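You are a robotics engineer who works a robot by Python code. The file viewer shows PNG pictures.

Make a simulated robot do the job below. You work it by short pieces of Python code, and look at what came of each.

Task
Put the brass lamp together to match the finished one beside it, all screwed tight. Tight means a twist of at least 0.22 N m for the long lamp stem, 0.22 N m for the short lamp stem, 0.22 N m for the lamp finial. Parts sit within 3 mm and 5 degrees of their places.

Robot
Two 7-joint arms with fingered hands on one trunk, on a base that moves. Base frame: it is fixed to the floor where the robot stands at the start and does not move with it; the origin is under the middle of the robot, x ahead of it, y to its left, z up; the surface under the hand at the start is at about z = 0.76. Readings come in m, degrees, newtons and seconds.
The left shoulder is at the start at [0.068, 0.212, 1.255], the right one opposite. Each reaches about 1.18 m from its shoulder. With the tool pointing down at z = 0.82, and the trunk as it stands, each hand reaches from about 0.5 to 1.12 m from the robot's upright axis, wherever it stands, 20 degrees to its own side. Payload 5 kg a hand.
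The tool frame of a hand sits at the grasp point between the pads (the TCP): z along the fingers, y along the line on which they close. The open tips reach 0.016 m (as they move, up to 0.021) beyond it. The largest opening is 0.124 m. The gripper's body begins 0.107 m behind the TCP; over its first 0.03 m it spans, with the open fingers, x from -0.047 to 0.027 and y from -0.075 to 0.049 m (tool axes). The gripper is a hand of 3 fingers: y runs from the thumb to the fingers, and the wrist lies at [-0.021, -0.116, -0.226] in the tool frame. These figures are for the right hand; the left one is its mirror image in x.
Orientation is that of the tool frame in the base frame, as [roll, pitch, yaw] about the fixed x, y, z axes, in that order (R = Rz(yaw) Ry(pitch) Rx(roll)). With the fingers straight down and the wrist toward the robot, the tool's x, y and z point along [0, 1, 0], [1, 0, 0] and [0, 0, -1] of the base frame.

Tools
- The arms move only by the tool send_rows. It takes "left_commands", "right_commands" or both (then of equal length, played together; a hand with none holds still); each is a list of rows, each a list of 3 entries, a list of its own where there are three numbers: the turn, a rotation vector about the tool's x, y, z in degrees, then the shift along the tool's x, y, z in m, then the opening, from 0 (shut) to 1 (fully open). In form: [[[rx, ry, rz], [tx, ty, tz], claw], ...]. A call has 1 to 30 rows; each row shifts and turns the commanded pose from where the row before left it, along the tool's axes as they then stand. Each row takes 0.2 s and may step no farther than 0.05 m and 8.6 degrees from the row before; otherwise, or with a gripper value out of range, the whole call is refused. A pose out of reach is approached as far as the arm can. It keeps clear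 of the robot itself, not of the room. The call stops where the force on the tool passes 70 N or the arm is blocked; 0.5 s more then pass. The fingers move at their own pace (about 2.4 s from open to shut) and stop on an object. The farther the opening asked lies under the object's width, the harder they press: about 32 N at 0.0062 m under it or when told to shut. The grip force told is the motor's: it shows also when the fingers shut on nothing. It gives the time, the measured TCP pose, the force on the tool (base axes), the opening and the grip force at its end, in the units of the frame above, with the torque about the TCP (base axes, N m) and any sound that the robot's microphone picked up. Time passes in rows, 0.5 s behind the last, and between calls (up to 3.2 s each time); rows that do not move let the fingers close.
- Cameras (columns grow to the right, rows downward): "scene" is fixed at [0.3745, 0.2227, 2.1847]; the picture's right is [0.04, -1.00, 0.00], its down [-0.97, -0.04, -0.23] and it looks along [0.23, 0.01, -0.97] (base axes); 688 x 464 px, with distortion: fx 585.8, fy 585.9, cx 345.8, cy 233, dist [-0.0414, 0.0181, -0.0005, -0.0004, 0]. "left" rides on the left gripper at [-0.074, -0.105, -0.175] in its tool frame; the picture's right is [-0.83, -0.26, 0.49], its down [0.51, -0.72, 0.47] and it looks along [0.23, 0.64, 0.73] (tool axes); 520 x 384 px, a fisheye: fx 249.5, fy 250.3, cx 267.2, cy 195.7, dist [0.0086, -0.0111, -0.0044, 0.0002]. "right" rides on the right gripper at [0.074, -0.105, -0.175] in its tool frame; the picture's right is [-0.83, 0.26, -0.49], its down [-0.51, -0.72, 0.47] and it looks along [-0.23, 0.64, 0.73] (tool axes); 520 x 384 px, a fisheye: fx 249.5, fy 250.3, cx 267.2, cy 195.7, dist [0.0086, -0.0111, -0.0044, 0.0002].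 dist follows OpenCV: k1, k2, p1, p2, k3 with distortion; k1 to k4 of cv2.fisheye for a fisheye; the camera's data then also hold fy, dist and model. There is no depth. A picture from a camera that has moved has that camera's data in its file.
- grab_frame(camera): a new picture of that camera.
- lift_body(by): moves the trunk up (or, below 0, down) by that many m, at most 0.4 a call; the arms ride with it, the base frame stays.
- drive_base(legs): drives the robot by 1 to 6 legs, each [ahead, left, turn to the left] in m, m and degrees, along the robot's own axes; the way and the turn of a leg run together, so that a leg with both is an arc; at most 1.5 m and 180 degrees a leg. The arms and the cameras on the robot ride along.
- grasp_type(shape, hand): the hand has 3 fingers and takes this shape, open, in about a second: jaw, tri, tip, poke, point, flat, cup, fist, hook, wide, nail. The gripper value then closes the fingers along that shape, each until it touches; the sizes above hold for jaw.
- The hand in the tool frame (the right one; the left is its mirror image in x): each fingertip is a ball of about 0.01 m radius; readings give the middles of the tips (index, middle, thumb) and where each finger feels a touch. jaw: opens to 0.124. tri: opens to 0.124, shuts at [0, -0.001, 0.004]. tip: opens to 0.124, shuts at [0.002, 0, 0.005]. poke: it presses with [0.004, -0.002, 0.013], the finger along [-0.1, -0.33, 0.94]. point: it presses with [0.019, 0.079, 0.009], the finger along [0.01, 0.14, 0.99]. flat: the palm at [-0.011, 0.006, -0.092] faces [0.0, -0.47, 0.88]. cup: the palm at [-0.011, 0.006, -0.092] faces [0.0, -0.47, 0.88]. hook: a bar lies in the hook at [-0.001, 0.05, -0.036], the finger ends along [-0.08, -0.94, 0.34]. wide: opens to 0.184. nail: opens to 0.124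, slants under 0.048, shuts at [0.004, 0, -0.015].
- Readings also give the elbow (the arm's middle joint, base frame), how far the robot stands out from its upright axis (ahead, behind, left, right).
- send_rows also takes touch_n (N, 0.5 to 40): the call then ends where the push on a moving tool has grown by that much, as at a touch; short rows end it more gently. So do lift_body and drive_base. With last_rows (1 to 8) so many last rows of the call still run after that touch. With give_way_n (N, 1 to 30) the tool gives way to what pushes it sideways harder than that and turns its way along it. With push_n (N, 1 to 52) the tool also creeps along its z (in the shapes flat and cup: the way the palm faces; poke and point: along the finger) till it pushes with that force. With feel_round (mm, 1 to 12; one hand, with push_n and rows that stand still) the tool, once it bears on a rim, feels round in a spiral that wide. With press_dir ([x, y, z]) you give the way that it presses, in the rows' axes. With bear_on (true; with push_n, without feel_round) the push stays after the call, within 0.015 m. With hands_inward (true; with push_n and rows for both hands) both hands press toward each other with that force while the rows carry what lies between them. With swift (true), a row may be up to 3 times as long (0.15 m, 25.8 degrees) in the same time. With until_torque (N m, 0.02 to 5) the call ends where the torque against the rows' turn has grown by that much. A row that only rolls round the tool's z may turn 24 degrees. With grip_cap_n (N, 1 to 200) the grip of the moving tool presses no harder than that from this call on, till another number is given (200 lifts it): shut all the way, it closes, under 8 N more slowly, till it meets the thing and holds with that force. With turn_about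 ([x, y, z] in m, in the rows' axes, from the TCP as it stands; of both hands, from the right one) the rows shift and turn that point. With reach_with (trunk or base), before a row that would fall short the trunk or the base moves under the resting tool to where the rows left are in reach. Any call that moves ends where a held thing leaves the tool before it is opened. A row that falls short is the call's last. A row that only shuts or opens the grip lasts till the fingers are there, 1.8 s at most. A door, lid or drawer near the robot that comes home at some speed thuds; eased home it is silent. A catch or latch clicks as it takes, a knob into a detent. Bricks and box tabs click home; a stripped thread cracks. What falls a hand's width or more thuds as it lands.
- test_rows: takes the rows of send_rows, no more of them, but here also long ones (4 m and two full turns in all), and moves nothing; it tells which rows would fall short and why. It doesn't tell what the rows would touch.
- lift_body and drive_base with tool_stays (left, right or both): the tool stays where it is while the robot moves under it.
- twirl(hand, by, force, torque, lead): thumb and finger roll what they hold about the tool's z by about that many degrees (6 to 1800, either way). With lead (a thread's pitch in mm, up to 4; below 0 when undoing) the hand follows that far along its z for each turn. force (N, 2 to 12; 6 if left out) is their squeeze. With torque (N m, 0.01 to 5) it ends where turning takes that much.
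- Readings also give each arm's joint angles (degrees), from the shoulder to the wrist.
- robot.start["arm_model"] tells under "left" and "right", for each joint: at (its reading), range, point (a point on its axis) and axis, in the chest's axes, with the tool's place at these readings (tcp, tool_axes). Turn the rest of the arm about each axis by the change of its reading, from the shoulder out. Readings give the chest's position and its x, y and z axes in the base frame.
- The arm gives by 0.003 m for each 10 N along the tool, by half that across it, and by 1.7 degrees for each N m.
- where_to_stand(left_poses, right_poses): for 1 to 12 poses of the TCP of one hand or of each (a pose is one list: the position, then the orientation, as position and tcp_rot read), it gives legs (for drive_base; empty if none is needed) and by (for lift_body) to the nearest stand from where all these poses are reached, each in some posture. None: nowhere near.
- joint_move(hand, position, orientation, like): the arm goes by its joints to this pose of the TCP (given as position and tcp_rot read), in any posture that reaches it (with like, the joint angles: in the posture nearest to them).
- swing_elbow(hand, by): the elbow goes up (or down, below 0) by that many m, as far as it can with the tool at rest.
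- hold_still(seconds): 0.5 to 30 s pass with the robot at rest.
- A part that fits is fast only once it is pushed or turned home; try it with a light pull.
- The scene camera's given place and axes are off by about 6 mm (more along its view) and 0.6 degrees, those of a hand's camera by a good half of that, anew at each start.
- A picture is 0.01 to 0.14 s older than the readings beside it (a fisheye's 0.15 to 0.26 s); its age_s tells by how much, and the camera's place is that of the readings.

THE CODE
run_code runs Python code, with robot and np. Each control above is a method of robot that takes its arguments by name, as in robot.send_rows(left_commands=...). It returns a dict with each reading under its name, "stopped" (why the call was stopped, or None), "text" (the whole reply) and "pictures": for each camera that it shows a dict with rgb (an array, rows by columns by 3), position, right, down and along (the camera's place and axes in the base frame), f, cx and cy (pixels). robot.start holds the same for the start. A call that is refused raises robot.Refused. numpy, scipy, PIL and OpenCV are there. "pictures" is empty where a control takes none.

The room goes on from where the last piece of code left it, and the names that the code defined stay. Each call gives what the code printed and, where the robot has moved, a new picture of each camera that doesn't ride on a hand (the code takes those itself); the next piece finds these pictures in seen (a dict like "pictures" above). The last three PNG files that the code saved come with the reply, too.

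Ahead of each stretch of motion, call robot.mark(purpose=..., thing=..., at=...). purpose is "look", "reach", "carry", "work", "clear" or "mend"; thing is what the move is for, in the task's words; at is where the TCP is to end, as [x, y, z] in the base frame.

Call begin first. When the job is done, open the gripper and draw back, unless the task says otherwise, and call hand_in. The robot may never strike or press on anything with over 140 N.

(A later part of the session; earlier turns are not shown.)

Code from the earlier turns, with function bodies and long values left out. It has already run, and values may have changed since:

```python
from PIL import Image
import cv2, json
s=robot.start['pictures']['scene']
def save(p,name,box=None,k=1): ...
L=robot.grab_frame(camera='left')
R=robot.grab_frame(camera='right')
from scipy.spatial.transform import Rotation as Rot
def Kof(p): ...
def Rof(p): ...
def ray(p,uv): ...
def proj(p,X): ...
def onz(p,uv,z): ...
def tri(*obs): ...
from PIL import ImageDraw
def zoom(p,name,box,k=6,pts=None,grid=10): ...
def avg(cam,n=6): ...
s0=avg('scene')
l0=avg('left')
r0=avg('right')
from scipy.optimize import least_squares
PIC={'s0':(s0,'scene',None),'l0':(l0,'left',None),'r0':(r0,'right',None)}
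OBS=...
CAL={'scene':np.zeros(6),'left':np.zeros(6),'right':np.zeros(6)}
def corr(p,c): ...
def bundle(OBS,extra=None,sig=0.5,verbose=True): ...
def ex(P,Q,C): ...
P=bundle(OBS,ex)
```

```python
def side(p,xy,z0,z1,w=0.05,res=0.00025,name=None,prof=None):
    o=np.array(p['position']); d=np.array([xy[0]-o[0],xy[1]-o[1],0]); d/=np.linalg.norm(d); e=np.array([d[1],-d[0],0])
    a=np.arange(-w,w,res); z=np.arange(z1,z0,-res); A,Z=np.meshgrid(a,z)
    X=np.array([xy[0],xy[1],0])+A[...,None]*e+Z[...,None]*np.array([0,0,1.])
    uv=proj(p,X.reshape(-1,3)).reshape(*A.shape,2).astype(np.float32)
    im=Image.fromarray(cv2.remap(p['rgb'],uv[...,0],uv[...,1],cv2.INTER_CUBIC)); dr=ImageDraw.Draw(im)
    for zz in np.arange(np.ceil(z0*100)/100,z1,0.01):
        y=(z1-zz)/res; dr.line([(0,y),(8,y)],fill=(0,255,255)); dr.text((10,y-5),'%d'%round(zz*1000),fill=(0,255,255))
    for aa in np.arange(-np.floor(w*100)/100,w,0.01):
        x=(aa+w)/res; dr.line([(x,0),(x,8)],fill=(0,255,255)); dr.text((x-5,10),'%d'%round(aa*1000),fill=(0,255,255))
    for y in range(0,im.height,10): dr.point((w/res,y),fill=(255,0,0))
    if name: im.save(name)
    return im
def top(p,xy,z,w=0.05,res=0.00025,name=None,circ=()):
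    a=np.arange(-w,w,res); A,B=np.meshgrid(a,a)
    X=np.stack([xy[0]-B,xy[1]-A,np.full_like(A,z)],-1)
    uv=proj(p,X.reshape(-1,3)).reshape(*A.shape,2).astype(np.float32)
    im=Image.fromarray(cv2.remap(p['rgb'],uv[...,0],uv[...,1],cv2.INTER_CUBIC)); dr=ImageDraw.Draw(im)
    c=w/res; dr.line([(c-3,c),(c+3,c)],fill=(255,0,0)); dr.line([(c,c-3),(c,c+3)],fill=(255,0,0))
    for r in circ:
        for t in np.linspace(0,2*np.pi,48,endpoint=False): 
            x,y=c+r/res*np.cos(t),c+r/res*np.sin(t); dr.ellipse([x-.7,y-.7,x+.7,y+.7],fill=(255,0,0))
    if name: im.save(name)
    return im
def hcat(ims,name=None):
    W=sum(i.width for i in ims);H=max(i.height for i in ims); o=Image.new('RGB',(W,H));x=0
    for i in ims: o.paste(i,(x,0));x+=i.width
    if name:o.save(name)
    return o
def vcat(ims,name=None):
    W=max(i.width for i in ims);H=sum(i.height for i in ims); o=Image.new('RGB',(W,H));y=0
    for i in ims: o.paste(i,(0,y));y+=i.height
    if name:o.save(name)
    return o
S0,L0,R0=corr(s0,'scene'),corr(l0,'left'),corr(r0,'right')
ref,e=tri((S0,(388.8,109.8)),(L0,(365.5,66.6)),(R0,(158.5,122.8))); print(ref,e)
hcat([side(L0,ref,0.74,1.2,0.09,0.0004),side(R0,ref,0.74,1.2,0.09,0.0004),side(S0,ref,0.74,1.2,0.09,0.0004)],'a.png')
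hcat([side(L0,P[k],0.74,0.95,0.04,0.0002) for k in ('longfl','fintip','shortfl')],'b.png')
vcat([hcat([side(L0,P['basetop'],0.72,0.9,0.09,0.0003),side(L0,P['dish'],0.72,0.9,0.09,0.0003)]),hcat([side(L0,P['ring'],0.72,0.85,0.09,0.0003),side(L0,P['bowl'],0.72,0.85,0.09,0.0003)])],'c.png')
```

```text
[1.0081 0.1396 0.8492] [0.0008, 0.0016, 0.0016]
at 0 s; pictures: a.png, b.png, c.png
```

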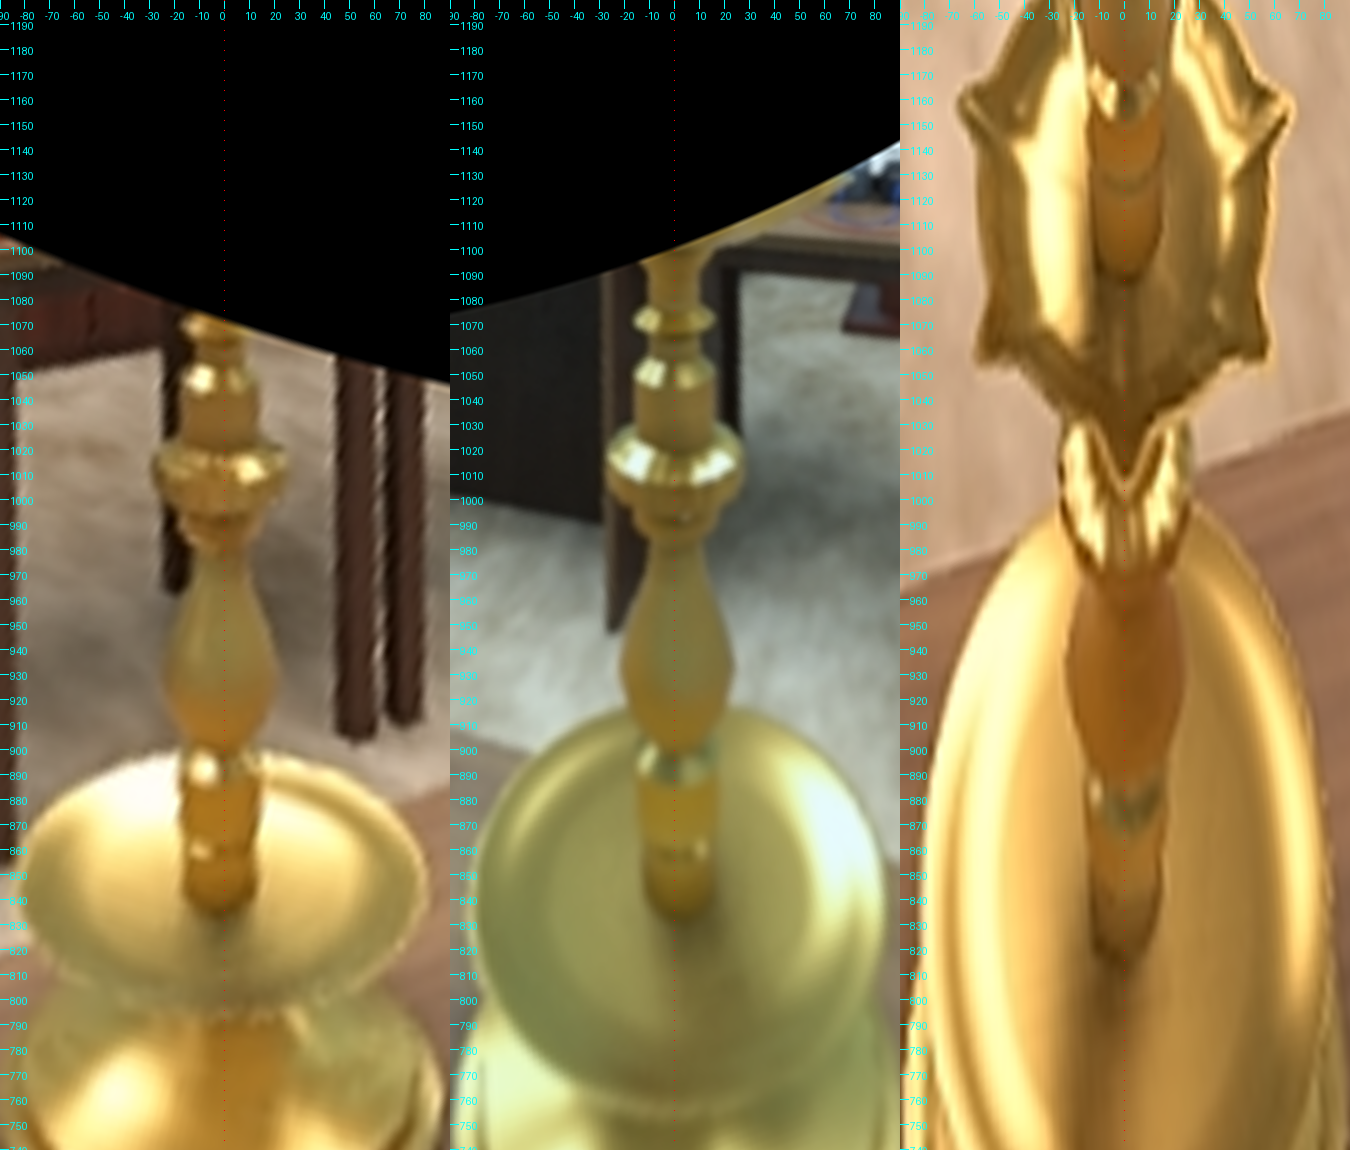

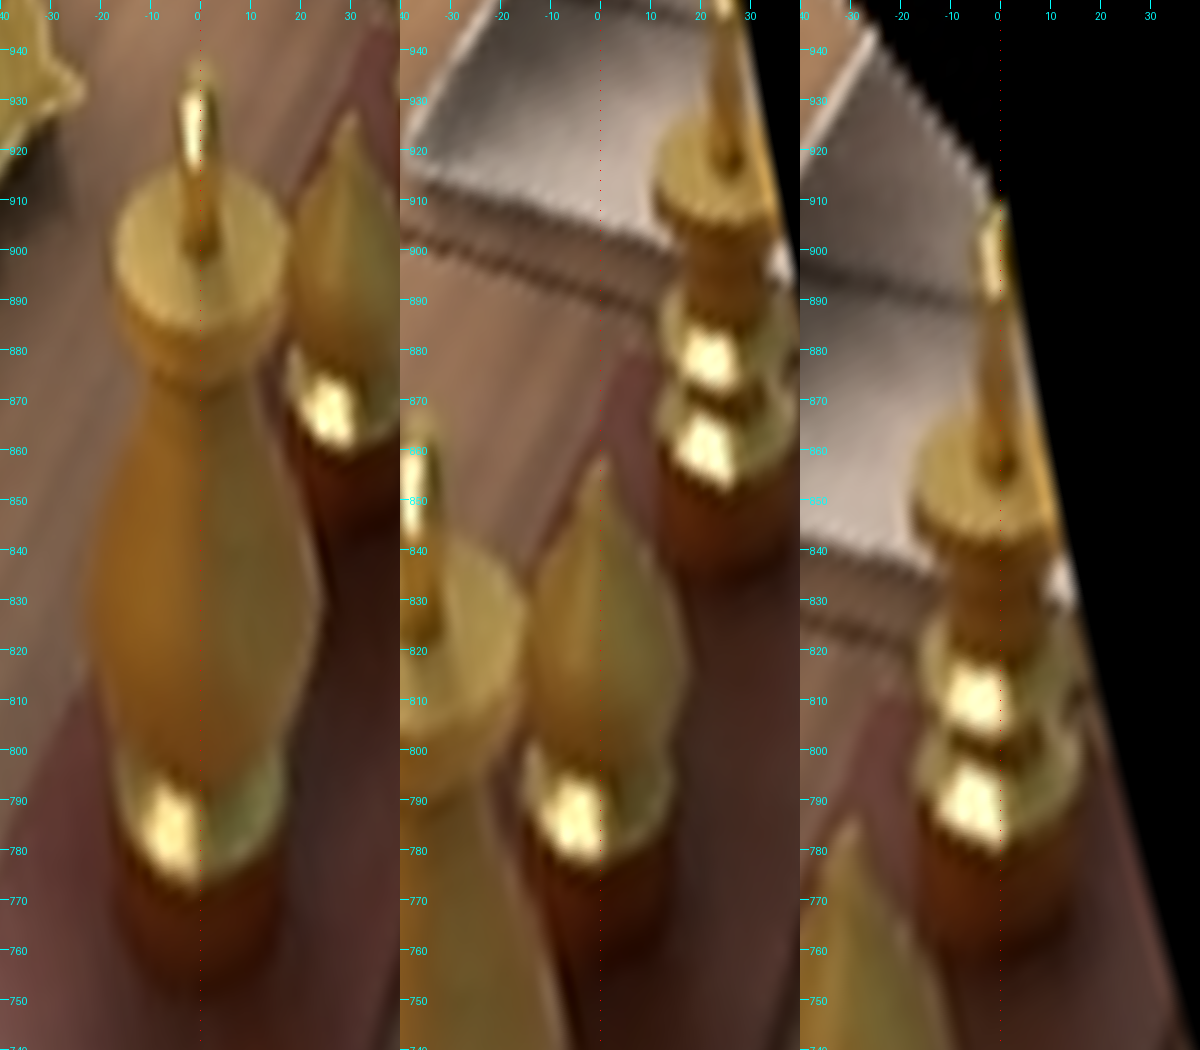

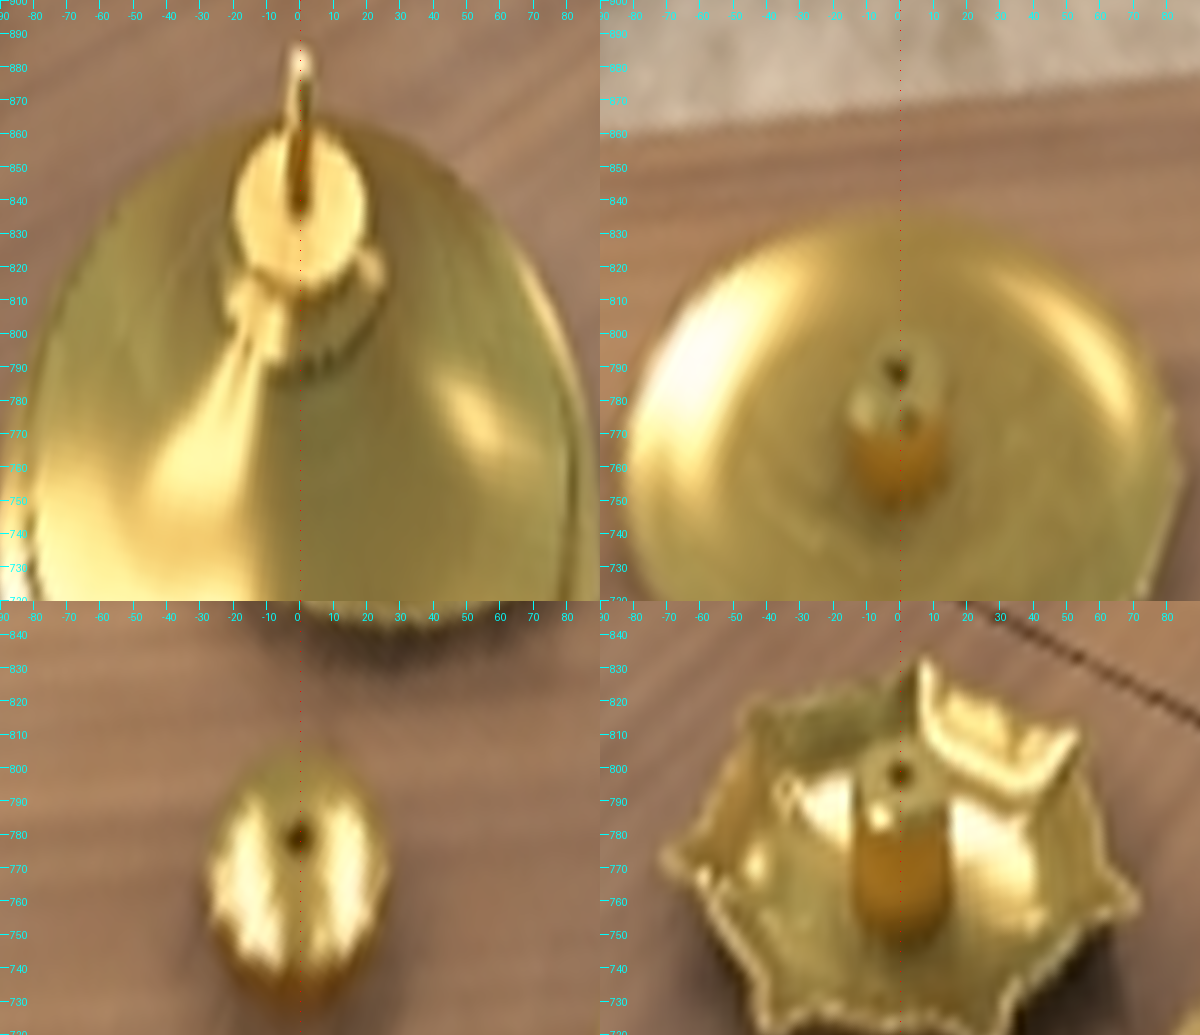

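```python
ST=dict(robot.start)
def upd(r):
    for k,v in r.items():
        if k not in('pictures',): ST[k]=v
    return r
def pose(h): return np.array(ST[h+'_position'],float),Rot.from_euler('xyz',ST[h+'_tcp_rot'],degrees=True)
def down(psi): return Rot.from_euler('xyz',[180,0,90+psi],degrees=True)
def row(p0,R0,p1,R1,c): return [list(map(float,np.degrees((R0.inv()*R1).as_rotvec()))),list(map(float,R0.inv().apply(np.array(p1)-p0))),float(c)]
def test(h,poses):
    p,R=pose(h); rows=[]
    for q,Q in poses: rows.append(row(p,R,q,Q,1)); p,R=np.array(q,float),Q
    return robot.test_rows(**{h+'_commands':rows})
B=P['basetop'][:2].copy()
t=test('left',[([.965,.396,.86],down(0)),([.965,.396,.782],down(0)),([.965,.396,.93],down(0)),([*B,.93],down(0)),([*B,.865],down(0))]); print(t)
for h in('left','right'):
  for z in (1.0,1.11,1.22):
    for psi in (-60,-30,0,30,60,90):
        t=test(h,[([*B,z],down(psi))]); print(h,z,psi,t['text'][:300].replace('\n',' | '))
```

```text
{'stopped': None, 'text': 'every row is in reach\nleft fingertips at the last pose, as now bent (base frame): [[0.81, 0.259, 0.86], [0.81, 0.284, 0.859], [0.667, 0.268, 0.862]]', 'every row is in reach': '', 'left fingertips at the last pose, as now bent (base frame)': [[0.81, 0.259, 0.86], [0.81, 0.284, 0.859], [0.667, 0.268, 0.862]], 'pictures': {}}
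left 1.0 -60 every row is in reach | left fingertips at the last pose, as now bent (base frame): [[0.766, 0.201, 0.995], [0.788, 0.214, 0.994], [0.703, 0.33, 0.997]]
left 1.0 -30 every row is in reach | left fingertips at the last pose, as now bent (base frame): [[0.796, 0.224, 0.995], [0.808, 0.246, 0.994], [0.676, 0.303, 0.997]]
left 1.0 0 every row is in reach | left fingertips at the last pose, as now bent (base frame): [[0.81, 0.258, 0.995], [0.81, 0.283, 0.994], [0.667, 0.267, 0.997]]
left 1.0 30 every row is in reach | left fingertips at the last pose, as now bent (base frame): [[0.805, 0.295, 0.995], [0.792, 0.317, 0.994], [0.676, 0.231, 0.997]]
left 1.0 60 every row is in reach | left fingertips at the last pose, as now bent (base frame): [[0.782, 0.324, 0.995], [0.76, 0.337, 0.994], [0.703, 0.205, 0.997]]
left 1.0 90 every row is in reach | left fingertips at the last pose, as now bent (base frame): [[0.748, 0.338, 0.995], [0.723, 0.338, 0.994], [0.739, 0.195, 0.997]]
left 1.11 -60 every row is in reach | left fingertips at the last pose, as now bent (base frame): [[0.766, 0.201, 1.105], [0.788, 0.214, 1.104], [0.703, 0.33, 1.107]]
left 1.11 -30 every row is in reach | left fingertips at the last pose, as now bent (base frame): [[0.796, 0.224, 1.105], [0.808, 0.246, 1.104], [0.676, 0.303, 1.107]]
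left 1.11 0 every row is in reach | left fingertips at the last pose, as now bent (base frame): [[0.81, 0.258, 1.105], [0.81, 0.283, 1.104], [0.667, 0.267, 1.107]]
left 1.11 30 every row is in reach | left fingertips at the last pose, as now bent (base frame): [[0.805, 0.295, 1.105], [0.792, 0.317, 1.104], [0.676, 0.231, 1.107]]
left 1.11 60 every row is in reach | left fingertips at the last pose, as now bent (base frame): [[0.782, 0.324, 1.105], [0.76, 0.337, 1.104], [0.703, 0.205, 1.107]]
left 1.11 90 every row is in reach | left fingertips at the last pose, as now bent (base frame): [[0.748, 0.338, 1.105], [0.723, 0.338, 1.104], [0.739, 0.195, 1.107]]
left 1.22 -60 every row is in reach | left fingertips at the last pose, as now bent (base frame): [[0.766, 0.201, 1.215], [0.788, 0.213, 1.214], [0.703, 0.329, 1.217]]
left 1.22 -30 every row is in reach | left fingertips at the last pose, as now bent (base frame): [[0.796, 0.224, 1.215], [0.808, 0.245, 1.214], [0.676, 0.303, 1.217]]
left 1.22 0 every row is in reach | left fingertips at the last pose, as now bent (base frame): [[0.81, 0.258, 1.215], [0.81, 0.283, 1.214], [0.667, 0.267, 1.217]]
left 1.22 30 every row is in reach | left fingertips at the last pose, as now bent (base frame): [[0.805, 0.295, 1.215], [0.792, 0.316, 1.214], [0.676, 0.231, 1.217]]
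left 1.22 60 every row is in reach | left fingertips at the last pose, as now bent (base frame): [[0.782, 0.324, 1.215], [0.76, 0.336, 1.214], [0.703, 0.205, 1.217]]
left 1.22 90 every row is in reach | left fingertips at the last pose, as now bent (base frame): [[0.748, 0.338, 1.215], [0.723, 0.338, 1.214], [0.739, 0.195, 1.217]]
right 1.0 -60 every row is in reach | right fingertips at the last pose, as now bent (base frame): [[0.781, 0.211, 0.996], [0.76, 0.197, 0.995], [0.702, 0.33, 0.998]]
right 1.0 -30 every row is in reach | right fingertips at the last pose, as now bent (base frame): [[0.804, 0.24, 0.996], [0.792, 0.218, 0.995], [0.676, 0.303, 0.998]]
right 1.0 0 every row is in reach | right fingertips at the last pose, as now bent (base frame): [[0.809, 0.276, 0.996], [0.81, 0.251, 0.995], [0.666, 0.267, 0.998]]
right 1.0 30 every row is in reach | right fingertips at the last pose, as now bent (base frame): [[0.795, 0.311, 0.996], [0.808, 0.29, 0.995], [0.676, 0.231, 0.998]]
right 1.0 60 every row is in reach | right fingertips at the last pose, as now bent (base frame): [[0.766, 0.333, 0.996], [0.788, 0.322, 0.995], [0.702, 0.205, 0.998]]
right 1.0 90 every row is in reach | right fingertips at the last pose, as now bent (base frame): [[0.729, 0.338, 0.996], [0.754, 0.339, 0.995], [0.738, 0.195, 0.998]]
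right 1.11 -60 every row is in reach | right fingertips at the last pose, as now bent (base frame): [[0.781, 0.21, 1.106], [0.76, 0.197, 1.105], [0.702, 0.33, 1.108]]
right 1.11 -30 every row is in reach | right fingertips at the last pose, as now bent (base frame): [[0.804, 0.24, 1.106], [0.792, 0.218, 1.105], [0.676, 0.303, 1.108]]
right 1.11 0 every row is in reach | right fingertips at the last pose, as now bent (base frame): [[0.809, 0.276, 1.106], [0.81, 0.251, 1.105], [0.666, 0.267, 1.108]]
right 1.11 30 every row is in reach | right fingertips at the last pose, as now bent (base frame): [[0.795, 0.311, 1.106], [0.808, 0.29, 1.105], [0.676, 0.231, 1.108]]
right 1.11 60 every row is in reach | right fingertips at the last pose, as now bent (base frame): [[0.766, 0.333, 1.106], [0.788, 0.322, 1.105], [0.702, 0.205, 1.108]]
right 1.11 90 every row is in reach | right fingertips at the last pose, as now bent (base frame): [[0.729, 0.338, 1.106], [0.754, 0.339, 1.105], [0.738, 0.195, 1.108]]
right 1.22 -60 every row is in reach | right fingertips at the last pose, as now bent (base frame): [[0.781, 0.21, 1.216], [0.76, 0.197, 1.215], [0.702, 0.33, 1.218]]
right 1.22 -30 every row is in reach | right fingertips at the last pose, as now bent (base frame): [[0.804, 0.24, 1.216], [0.792, 0.218, 1.215], [0.676, 0.303, 1.218]]
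right 1.22 0 every row is in reach | right fingertips at the last pose, as now bent (base frame): [[0.809, 0.276, 1.216], [0.81, 0.251, 1.215], [0.666, 0.267, 1.218]]
right 1.22 30 every row is in reach | right fingertips at the last pose, as now bent (base frame): [[0.795, 0.311, 1.216], [0.808, 0.29, 1.215], [0.676, 0.231, 1.218]]
right 1.22 60 every row is in reach | right fingertips at the last pose, as now bent (base frame): [[0.766, 0.333, 1.216], [0.788, 0.322, 1.215], [0.702, 0.205, 1.218]]
right 1.22 90 every row is in reach | right fingertips at the last pose, as now bent (base frame): [[0.729, 0.338, 1.216], [0.754, 0.339, 1.215], [0.738, 0.195, 1.218]]
at 0 s; pictures: scene
```

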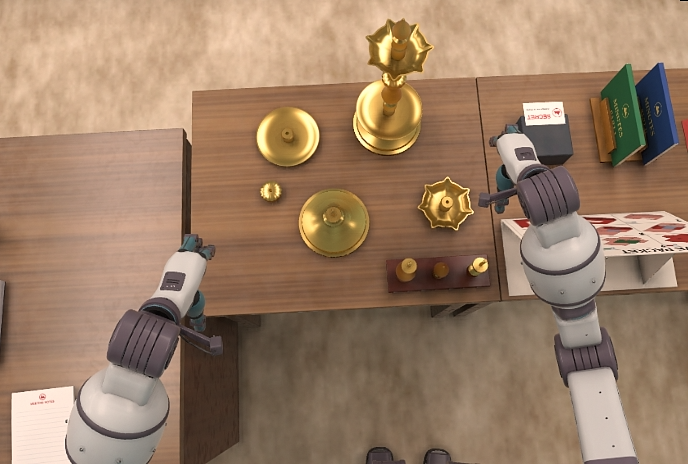

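```python
from scipy.spatial.transform import Slerp
from scipy.interpolate import PchipInterpolator, CubicSpline
CMD={h:pose(h) for h in('left','right')}; CLAW={'left':1.,'right':1.}
def show(r,hs=('left','right')):
    print('t',r.get('time_s'),'stopped:',r.get('stopped'))
    known=('position','tcp_rot','contact_force','wrist_torque','finger_gap','gripper_force','shape','fingertips','joint angles','elbow')
    for h in hs: print(' ',h,{k:r.get(h+'_'+k) for k in known})
    for k,v in r.items():
        if k in('stopped','text','pictures','time_s','trunk travel left (down, up)','robot x, y, heading','stands out','chest position','chest axes'): continue
        if any(k==h+'_'+q for h in('left','right') for q in known): continue
        print('  +',k,':',v)
def plan(h,pts,R1=None,claw=None,step=0.04,rstep=7.5,n=None,start=None,cfrac=(0,0.7),rfrac=(0,0.9)):
    p0,R0=start or CMD[h]; R1=R0 if R1 is None else R1; c0=CLAW[h]; c1=c0 if claw is None else claw
    W=np.array([p0]+[np.array(q,float) for q in pts]); d=np.r_[0,np.cumsum(np.maximum(np.linalg.norm(np.diff(W,axis=0),axis=1),1e-7))]
    f=PchipInterpolator(d,W); u=np.linspace(0,d[-1],400); C=f(u); sarc=np.r_[0,np.cumsum(np.maximum(np.linalg.norm(np.diff(C,axis=0),axis=1),1e-12))]
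    rv=(R0.inv()*R1).as_rotvec()
    for N in ([n] if n else range(1,80)):
        v=np.minimum(1,np.minimum(np.arange(1,N+1),np.arange(N,0,-1))/2.5); s=np.cumsum(v)/v.sum()
        Q=f(np.interp(s*sarc[-1],sarc,u)); fr=np.clip((s-rfrac[0])/(rfrac[1]-rfrac[0]),0,1); Rs=[R0*Rot.from_rotvec(rv*a) for a in fr]
        rows=[];p,R=p0,R0
        for q,Rq,a in zip(Q,Rs,s):
            rows.append(row(p,R,q,Rq,c0+(c1-c0)*np.clip((a-cfrac[0])/(cfrac[1]-cfrac[0]),0,1))); p,R=q,Rq
        if max(np.linalg.norm(r[1]) for r in rows)<=step and max(np.linalg.norm(r[0]) for r in rows)<=rstep: break
    return rows,(W[-1],R1),c1
LAST={}
def send(plans,**kw):
    r=upd(robot.send_rows(**{h+'_commands':v[0] for h,v in plans.items()},**kw)); LAST['r']=r
    for h,v in plans.items():
        CLAW[h]=v[2]
        CMD[h]=v[1] if not r['stopped'] and not any(k in kw for k in('push_n','give_way_n')) else pose(h)
    show(r,list(plans))
    for h in plans: print('  err mm',h,(pose(h)[0]-plans[h][1][0])*1000,np.degrees((pose(h)[1]*plans[h][1][1].inv()).as_rotvec()))
    return r
def go(h,pts,R1=None,claw=None,kw={},**k): return send({h:plan(h,pts,R1,claw,**k)},**kw)
POSE={}
def snap(name,cam,n=4):
    p=avg(cam,n); PIC[name]=(p,cam,None)
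    if cam!='scene':
        POSE[name]=pose(cam); q,Q=pose(cam); print(name,'cam in tool',Q.inv().apply(p['position']-q),Q.inv().apply(p['along']))
    return p
def C(n): return corr(PIC[n][0],PIC[n][1])
robot.mark(purpose='reach',thing='lamp dish',at=[.965,.396,.785])
r=go('left',[[.80,.43,.99],[.94,.399,.89],[.962,.396,.845]],down(0),0.48,step=0.048)
print(r['text']); print(r['pictures'].keys())
l1=snap('l1','left'); save(l1,'a.png',k=2)
```

```text
t 3.8 stopped: None
  left {'position': [0.9616, 0.3955, 0.8436], 'tcp_rot': [-179.9, 0.0, 90.0], 'contact_force': [-0.4, -0.1, 0.0], 'wrist_torque': [-0.04, -0.02, 0.01], 'finger_gap': 0.0592, 'gripper_force': 0.1, 'shape': 'jaw', 'fingertips': [[-0.0077, 0.0387, 0.0052], [0.0157, 0.0391, 0.0047], [0.0004, -0.041, 0.0039]], 'joint angles': [77.5, 33.6, -34.1, 62.0, 41.2, -62.8, 9.9], 'elbow': [0.4059, 0.4599, 1.0209]}
  + left joints allow a turn about the tool's z of : [60.0, -100.0]
  err mm left [-0.4 -0.5 -1.4] [ 0.   0.1 -0. ]
time_s: 3.8
left_position: [0.9616, 0.3955, 0.8436]
left_tcp_rot: [-179.9, 0.0, 90.0]
left_contact_force: [-0.4, -0.1, 0.0]
left_wrist_torque: [-0.04, -0.02, 0.01]
left_finger_gap: 0.0592
left_gripper_force: 0.1
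left_shape: jaw
left_fingertips: [[-0.0077, 0.0387, 0.0052], [0.0157, 0.0391, 0.0047], [0.0004, -0.041, 0.0039]]
left_joint angles: [77.5, 33.6, -34.1, 62.0, 41.2, -62.8, 9.9]
left_elbow: [0.4059, 0.4599, 1.0209]
right_position: [0.7874, -0.079, 1.0287]
right_tcp_rot: [180.0, 0.0, 90.0]
right_contact_force: [0.1, -0.2, 0.6]
right_wrist_torque: [-0.02, -0.02, -0.02]
right_finger_gap: 0.1238
right_gripper_force: 0.1
right_shape: jaw
right_fingertips: [[0.0094, 0.0707, 0.0044], [-0.0161, 0.0718, 0.0042], [-0.0003, -0.0724, 0.0021]]
right_joint angles: [69.4, 9.3, -22.1, 106.0, 11.6, -108.2, 25.0]
right_elbow: [0.4207, -0.276, 0.9314]
left joints allow a turn about the tool's z of: [60.0, -100.0]
trunk travel left (down, up): [-0.448, 0.115]
robot x, y, heading: [-0.0011, -0.0015, -0.0]
stands out: [1.045, 0.26, 0.552, 0.352]
chest position: [0.0496, -0.001, 1.2644]
chest axes: [[0.8998, 0.0001, -0.4364], [-0.0001, 1.0, 0.0], [0.4364, 0.0, 0.8998]]
dict_keys([])
l1 cam in tool [-0.0724 -0.105  -0.1764] [0.2308 0.6405 0.7324]
at 4 s; pictures: scene, a.png
```

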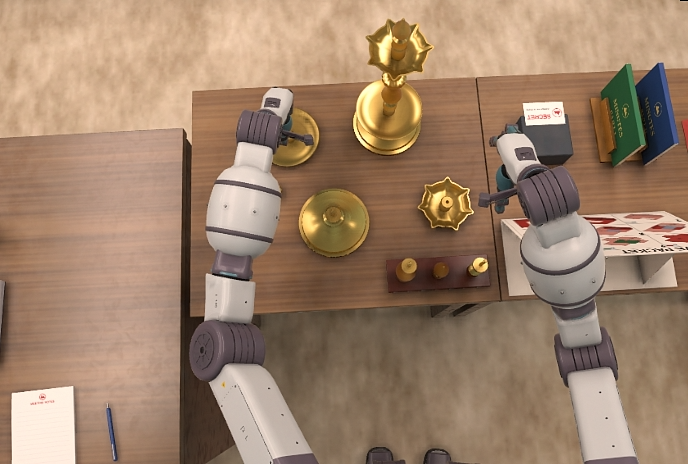

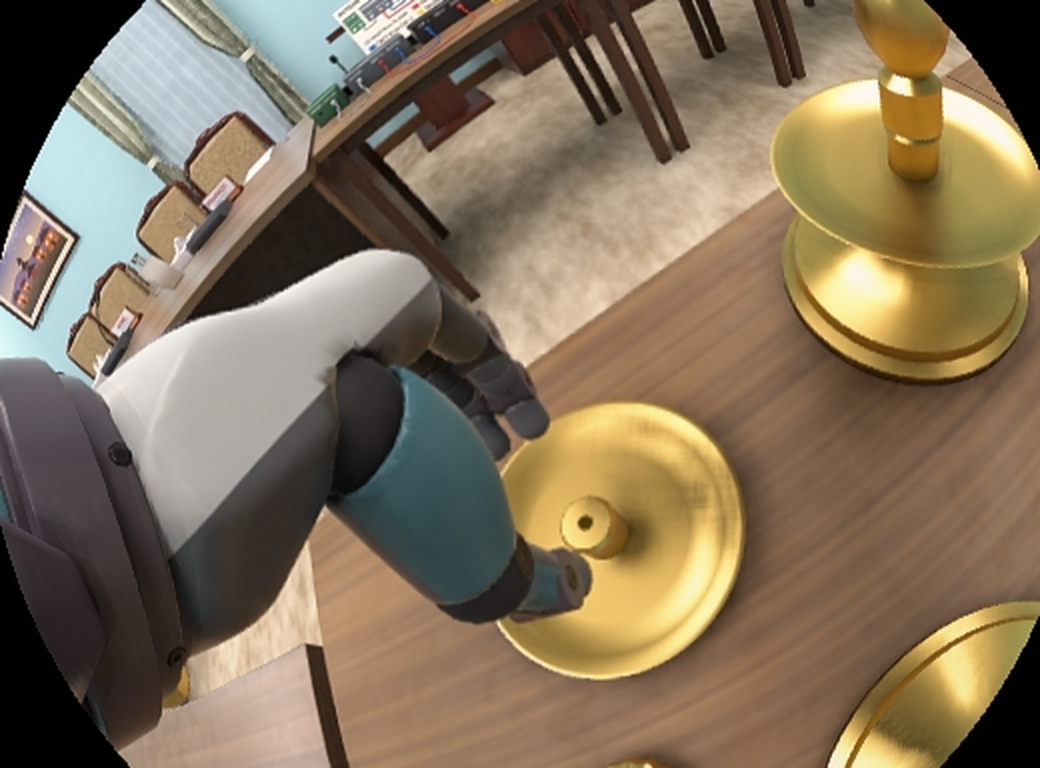

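```python
print({k:v for k,v in l1.items() if k!='rgb'})
hcat([zoom(l1,None,(265,230,330,295),10,pts=proj(C('l1'),P['dish'])),zoom(l1,None,(425,20,490,100),8)],'a.png')
hcat([top(C('l1'),P['dish'],P['dish'][2],0.03,0.0001,circ=(.0045,.012,.015)),side(C('l1'),P['dish'],.72,.81,.03,.00015)],'b.png')
```

```text
{'position': array([0.8569, 0.3231, 1.0202]), 'right': array([-0.2627, -0.831 , -0.4905]), 'down': array([-0.7228,  0.5062, -0.4705]), 'along': array([ 0.6392,  0.2308, -0.7335]), 'f': 249.5, 'cx': 267.2, 'cy': 195.7, 'fy': 250.3, 'dist': array([ 0.0086, -0.0111, -0.0044,  0.0002]), 'model': 'fisheye', 'age_s': 0.23}
at 4 s; pictures: a.png, b.png
```

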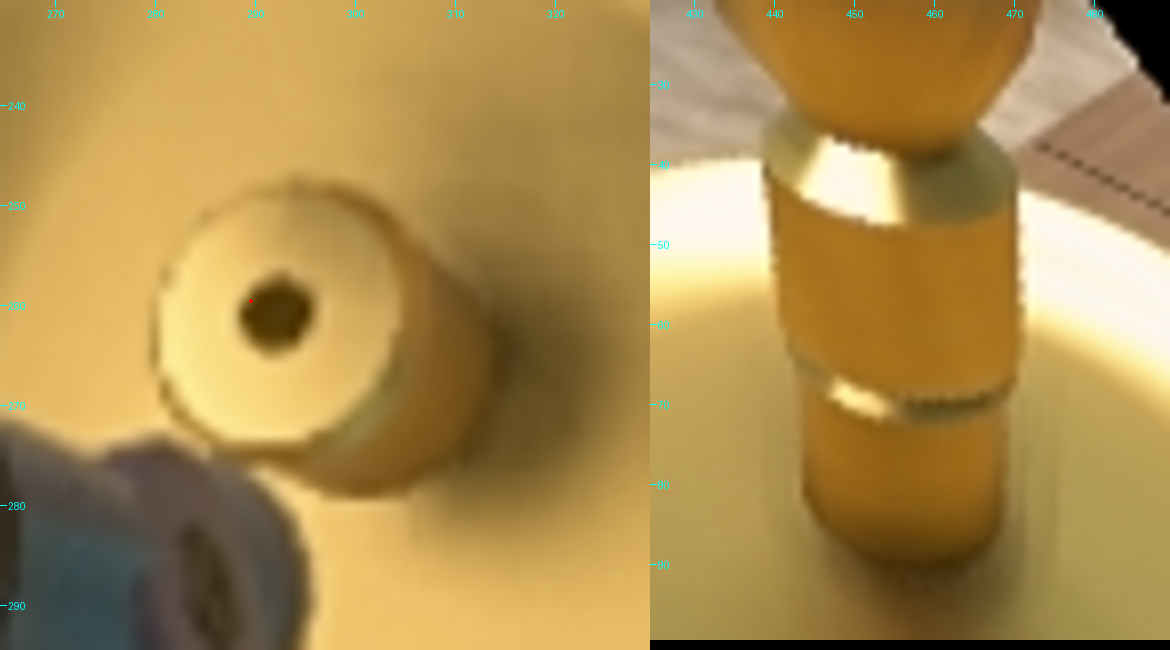

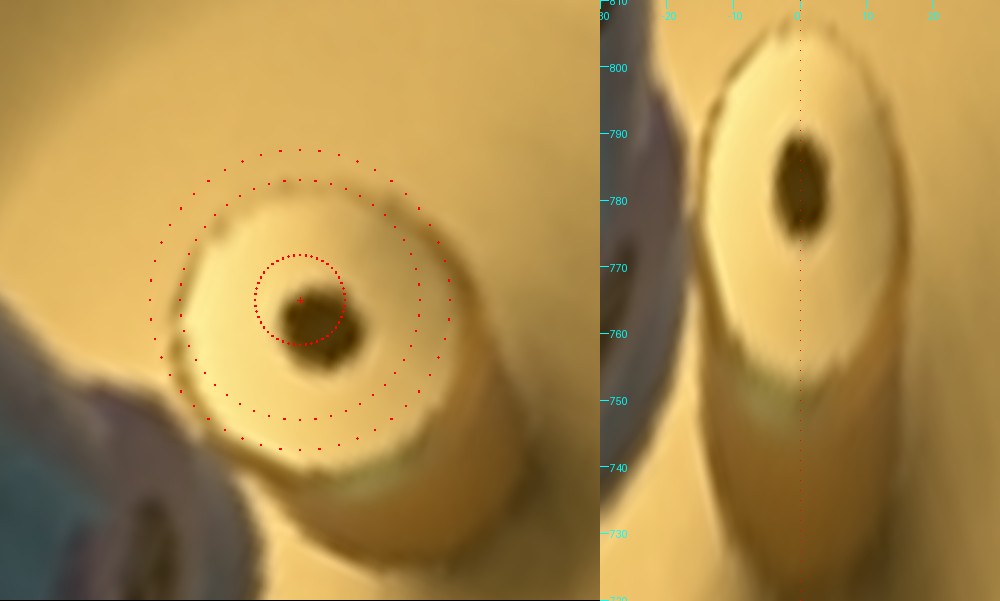

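```python
OBS['dish']['l1']=(292.1,260.9)
DP={}
def Cq(n,Cc,dp):
    q=corr(PIC[n][0],Cc[PIC[n][1]])
    return corr(q,dp) if dp is not None else q
def C(n): return Cq(n,CAL,DP.get(n))
def bundle(OBS,extra=None,sig=0.4,verbose=True,only=None):
    names=list(OBS); cams=['scene','left','right']; used=sorted({n for o in OBS.values() for n in o}); hp=[n for n in used if PIC[n][1]!='scene']
    X0=[P[k] if k in P else tri(*[(C(n),uv) for n,uv in OBS[k].items()])[0] for k in names]
    sg=np.r_[[.004,.004,.008,.007,.007,.007]+[.002,.002,.003,.004,.004,.004]*2,([.0005]*3+[.001]*3)*len(hp)]; m=len(sg)
    def f(x):
        Cc={c:x[6*i:6*i+6] for i,c in enumerate(cams)}; D={n:x[18+6*i:24+6*i] for i,n in enumerate(hp)}; Pp=dict(zip(names,x[m:].reshape(-1,3)))
        Q={n:Cq(n,Cc,D.get(n)) for n in used}
        r=[x[:m]/sg]
        for n in used:
            ks=[k for k in names if n in OBS[k]]
            r.append(np.ravel((proj(Q[n],[Pp[k] for k in ks]).reshape(-1,2)-np.array([OBS[k][n] for k in ks]))/sig))
        if extra: r.append(np.array(extra(Pp,Q,Cc)))
        return np.concatenate(r)
    x0=np.r_[np.concatenate([CAL[c] for c in cams]),np.ravel([DP.get(n,np.zeros(6)) for n in hp]),np.ravel(X0)]
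    so=least_squares(f,x0,x_scale=0.003,loss='soft_l1',f_scale=2)
    x=so.x; Pp=dict(zip(names,x[m:].reshape(-1,3)))
    for i,c in enumerate(cams): CAL[c]=x[6*i:6*i+6]
    for i,n in enumerate(hp): DP[n]=x[18+6*i:24+6*i]
    cov=np.linalg.inv(so.jac.T@so.jac); sd=np.sqrt(np.diag(cov))
    if verbose:
        for c in cams: print(c,CAL[c][:3]*1000,np.degrees(CAL[c][3:]))
        print({n:np.round(DP[n][:3]*1000,1).tolist() for n in hp})
        for i,k in enumerate(names):
            if only is None or k in only: print(k,Pp[k],np.round(sd[m+3*i:m+3+3*i]*1000,1),{n:np.round(proj(C(n),Pp[k])-uv,1).tolist() for n,uv in OBS[k].items()})
    P.update(Pp); return P
del OBS['basetip']['s0']
P=bundle(OBS,ex)
hcat([top(C('l1'),P['dish'],P['dish'][2],0.03,0.0001,circ=(.0045,.012,.015)),side(C('l1'),P['dish'],.70,.81,.03,.00015)],'b.png')
hcat([top(C(n),P['dish'],P['dish'][2]-.016,0.1,0.0004,circ=(.082,)) for n in('l1','l0','s0')],'a.png')
```

```text
scene [ 0.4384 -0.6874  1.0625] [-0.1612  0.0332  0.5166]
left [ 0.3203  0.0888 -0.308 ] [-0.0092  0.238   0.5046]
right [-0.222  -0.2723 -0.3302] [ 0.1195  0.1488 -0.492 ]
{'l0': [0.2, 0.1, -0.0], 'l1': [-0.2, -0.0, 0.0], 'r0': [-0.0, -0.0, -0.0]}
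dish [0.9632 0.3944 0.7883] [2.3 2.2 3.7] {'s0': [-0.0, -0.0], 'l0': [0.2, -0.1], 'r0': [-0.1, 0.2], 'l1': [-0.1, -0.0]}
ring [0.8131 0.4285 0.7791] [2.3 2.3 3.6] {'s0': [0.0, -0.2], 'l0': [0.0, 0.1], 'r0': [-0.1, 0.0]}
basetop [0.7387 0.2668 0.8379] [2.  1.8 3. ] {'s0': [-0.1, 0.1], 'l0': [0.1, -0.1], 'r0': [-0.0, 0.0]}
basetip [0.7386 0.2668 0.8825] [2.  1.8 2.8] {'l0': [0.0, 0.1], 'r0': [0.1, -0.1]}
bowl [ 0.7914 -0.012   0.7975] [2.3 1.9 4. ] {'s0': [0.0, -0.2], 'l0': [-0.1, -0.0], 'r0': [-0.1, 0.2]}
longfl [0.609  0.0923 0.9013] [1.9 1.8 2.8] {'s0': [-0.4, -0.1], 'l0': [0.2, -0.1], 'r0': [0.1, 0.0]}
longtip [0.6092 0.0927 0.9352] [2. 2. 3.] {'s0': [-0.1, -0.1], 'l0': [0.1, 0.0]}
fintip [0.6165 0.0074 0.8578] [2.  1.9 3.2] {'s0': [0.1, 0.1], 'l0': [0.0, -0.0], 'r0': [-0.0, -0.1]}
shortfl [ 0.6238 -0.0774  0.8557] [2.2 2.4 3.9] {'s0': [0.0, 0.2], 'l0': [-0.2, -0.1]}
shorttip [ 0.6237 -0.0754  0.9078] [2.1 2.3 3.6] {'s0': [-0.0, -0.1], 'l0': [0.1, 0.0]}
rack1 [0.6449 0.135  0.7669] [2.1 2.  3.4] {'s0': [0.1, 0.3], 'l0': [-0.4, -0.5], 'r0': [-0.2, 0.1]}
rack2 [0.568  0.1273 0.767 ] [2.1 2.2 3.4] {'s0': [0.3, -0.3], 'l0': [-0.0, 0.5]}
rack3 [ 0.6672 -0.1144  0.7669] [2.2 2.3 3.4] {'s0': [0.1, 0.2], 'r0': [-0.0, -0.1]}
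tcorner [1.0905 0.6568 0.7544] [3.5 3.7 4.6] {'s0': [-0.0, -0.1], 'r0': [-0.1, 0.2]}
seam [ 1.1521 -0.1023  0.7544] [3.9 2.5 4.6] {'s0': [-0.2, 0.2], 'l0': [0.2, 0.2], 'r0': [0.4, -0.3]}
at 4 s; pictures: b.png, a.png
```

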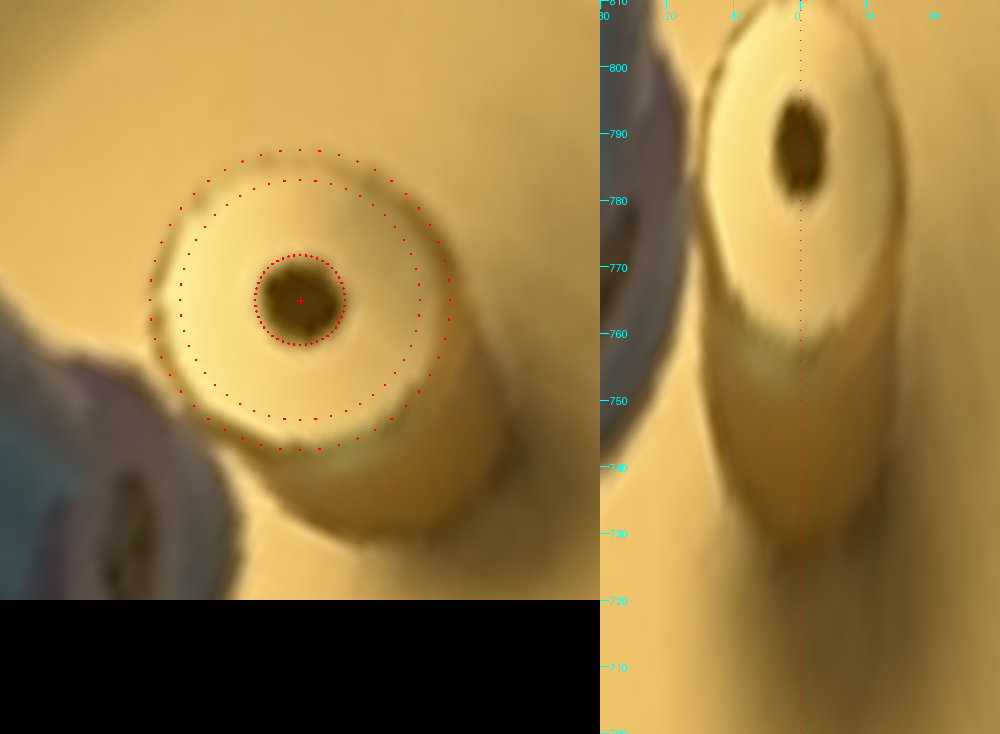

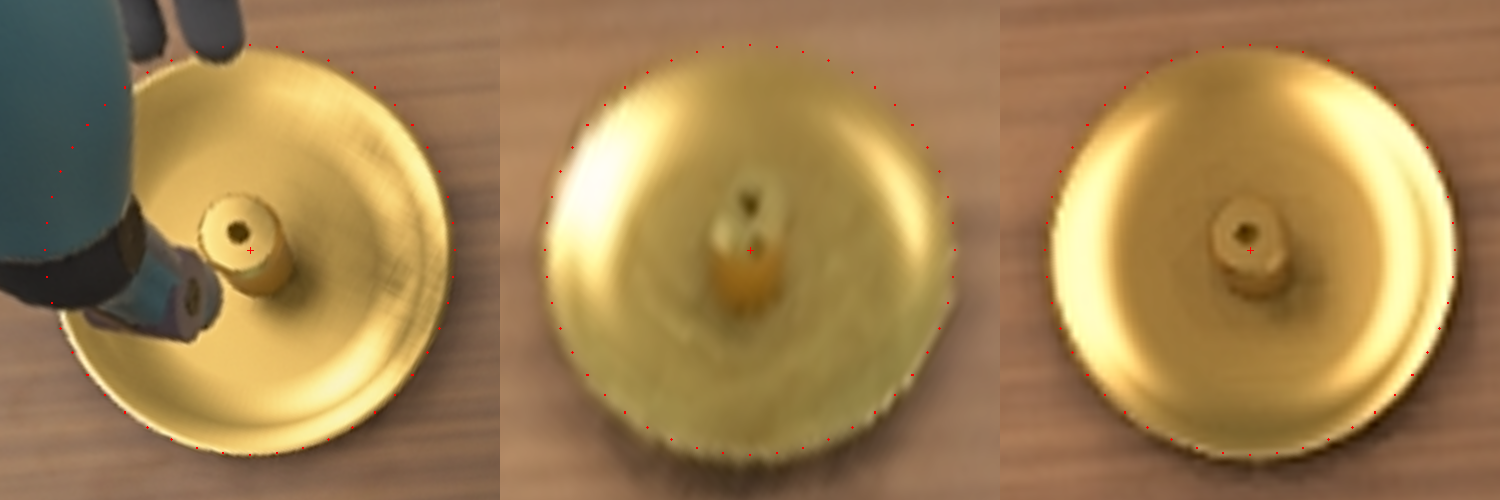

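```python
r=go('left',[[.9628,.3922,.81],[.9628,.3920,.782]],claw=0.42,step=0.02)
l2=snap('l2','left')
r=send({'left':([[[0,0,0],[0,0,0],0.0]],CMD['left'],0.0)},grip_cap_n=25)
l3=snap('l3','left')
hcat([zoom(l2,None,(220,160,330,290),6),zoom(l3,None,(220,160,330,290),6)],'a.png')
```

```text
t 5.2 stopped: None
  left {'position': [0.9633, 0.3915, 0.7826], 'tcp_rot': [180.0, 0.0, 90.0], 'contact_force': [-0.1, -0.1, -0.2], 'wrist_torque': [0.04, -0.02, 0.0], 'finger_gap': 0.0523, 'gripper_force': 0.0, 'shape': 'jaw', 'fingertips': [[-0.0078, 0.0347, 0.0052], [0.0151, 0.0356, 0.0049], [-0.0004, -0.0362, 0.0036]], 'joint angles': [75.1, 31.3, -34.3, 57.4, 40.0, -57.1, 8.5], 'elbow': [0.4073, 0.4453, 1.0014]}
  + left joints allow a turn about the tool's z of : [50.0, -90.0]
  err mm left [ 0.5 -0.5  0.6] [0. 0. 0.]
l2 cam in tool [-0.0718 -0.1061 -0.1755] [0.2305 0.6413 0.7319]
t 7.5 stopped: None
  left {'position': [0.963, 0.3914, 0.7826], 'tcp_rot': [180.0, 0.0, 90.0], 'contact_force': [0.1, -0.5, 0.5], 'wrist_torque': [-0.03, -0.02, 0.03], 'finger_gap': 0.0215, 'gripper_force': 16.6, 'shape': 'jaw', 'fingertips': [[-0.0093, 0.018, 0.0051], [0.0159, 0.0191, 0.0036], [0.0003, -0.0214, 0.0031]], 'joint angles': [75.0, 31.4, -34.3, 57.5, 40.0, -57.1, 8.6], 'elbow': [0.4076, 0.4433, 1.0043]}
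  + left_mean force : [-0.08, -0.18, 0.06]
  + left_touch : [[-0.0051, 0.0124, 0.0053], [0.0119, 0.0118, 0.0047], [0.0018, -0.0137, 0.0036]]
  + right_mean force : [-0.15, -0.01, -0.07]
  + left joints allow a turn about the tool's z of : [50.0, -90.0]
  err mm left [ 0.2 -0.6  0.6] [0. 0. 0.]
l3 cam in tool [-0.0719 -0.1061 -0.1755] [0.231  0.6412 0.7318]
at 8 s; pictures: scene, a.png
```

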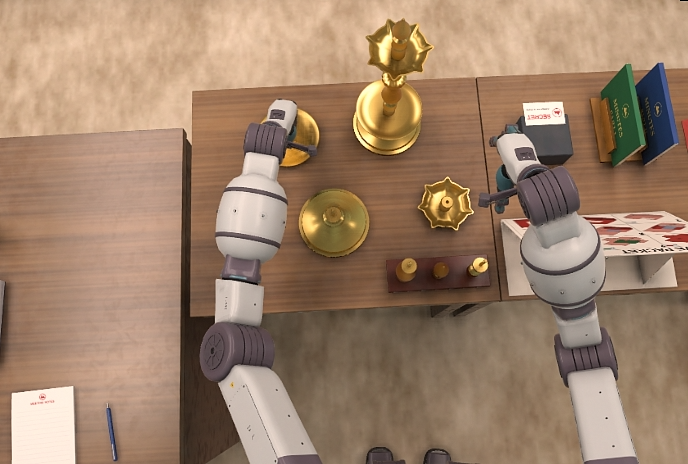

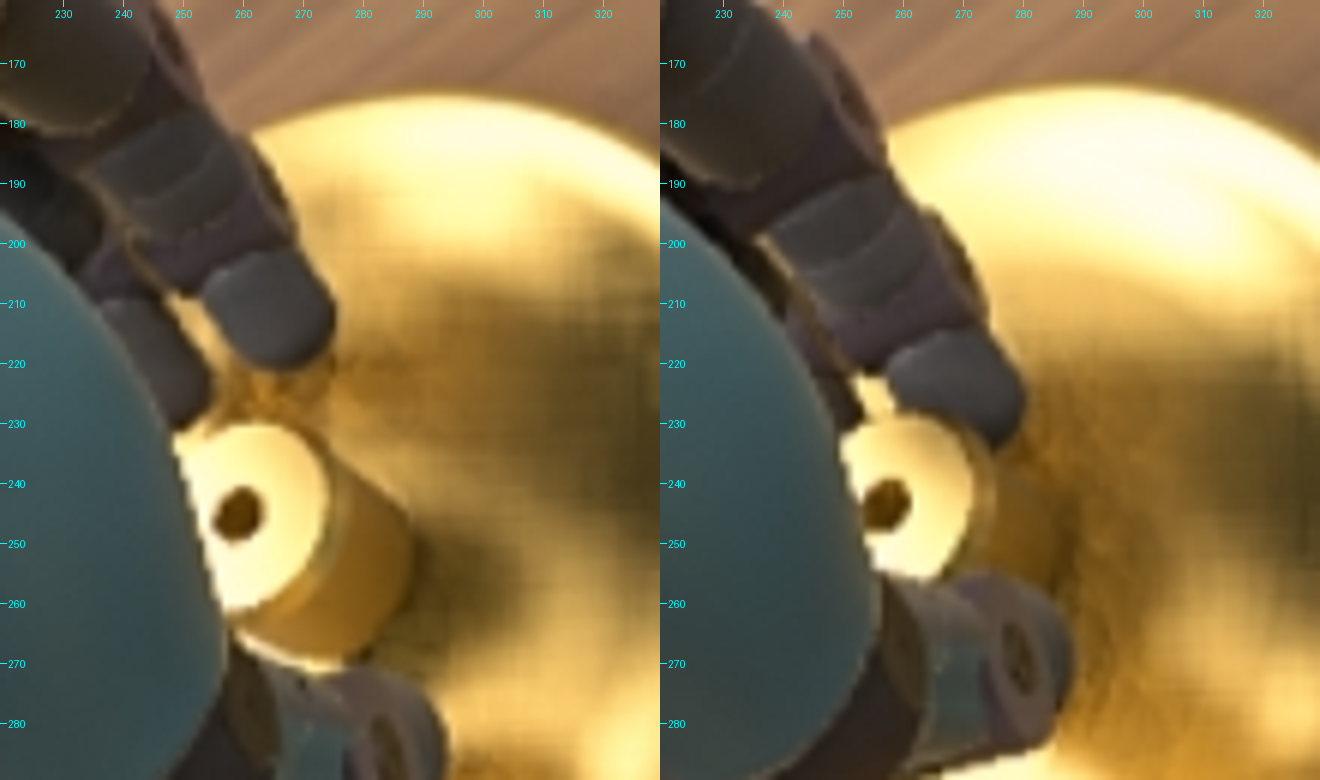

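```python
OBS['dish']['l2']=(259.2,245.2)
robot.mark(purpose='carry',thing='lamp dish',at=[.738,.264,.866])
r=go('left',[[.962,.3915,.82],[.91,.363,.90],[.822,.312,.928]],step=0.035)
l4=snap('l4','left'); save(l4,'a.png',k=2)
hcat([zoom(l4,None,(220,160,330,290),5),zoom(l4,None,(330,250,460,380),6,pts=proj(C('l4'),[P['basetop'],P['basetip']]))],'b.png')
```

```text
t 9.8 stopped: None
  left {'position': [0.8206, 0.3119, 0.9271], 'tcp_rot': [179.9, 0.1, 90.0], 'contact_force': [0.6, 0.6, -5.1], 'wrist_torque': [-0.07, 0.03, 0.0], 'finger_gap': 0.0143, 'gripper_force': 24.9, 'shape': 'jaw', 'fingertips': [[-0.009, 0.0061, 0.0022], [0.0157, 0.0219, 0.0061], [-0.0013, -0.0159, 0.0028]], 'joint angles': [67.5, 42.8, -31.6, 98.6, 38.9, -79.9, 29.3], 'elbow': [0.3318, 0.5233, 1.0044]}
  + left_touch : [[-0.002, 0.0054, 0.0032], [0.0135, 0.016, 0.0059], [0.002, -0.0089, 0.0027]]
  + left joints allow a turn about the tool's z of : [190.0, -60.0]
  err mm left [-1.4 -0.1 -0.9] [-0.1    -0.1     0.0001]
l4 cam in tool [-0.0741 -0.1067 -0.1763] [0.234  0.64   0.7318]
at 10 s; pictures: scene, a.png, b.png
```

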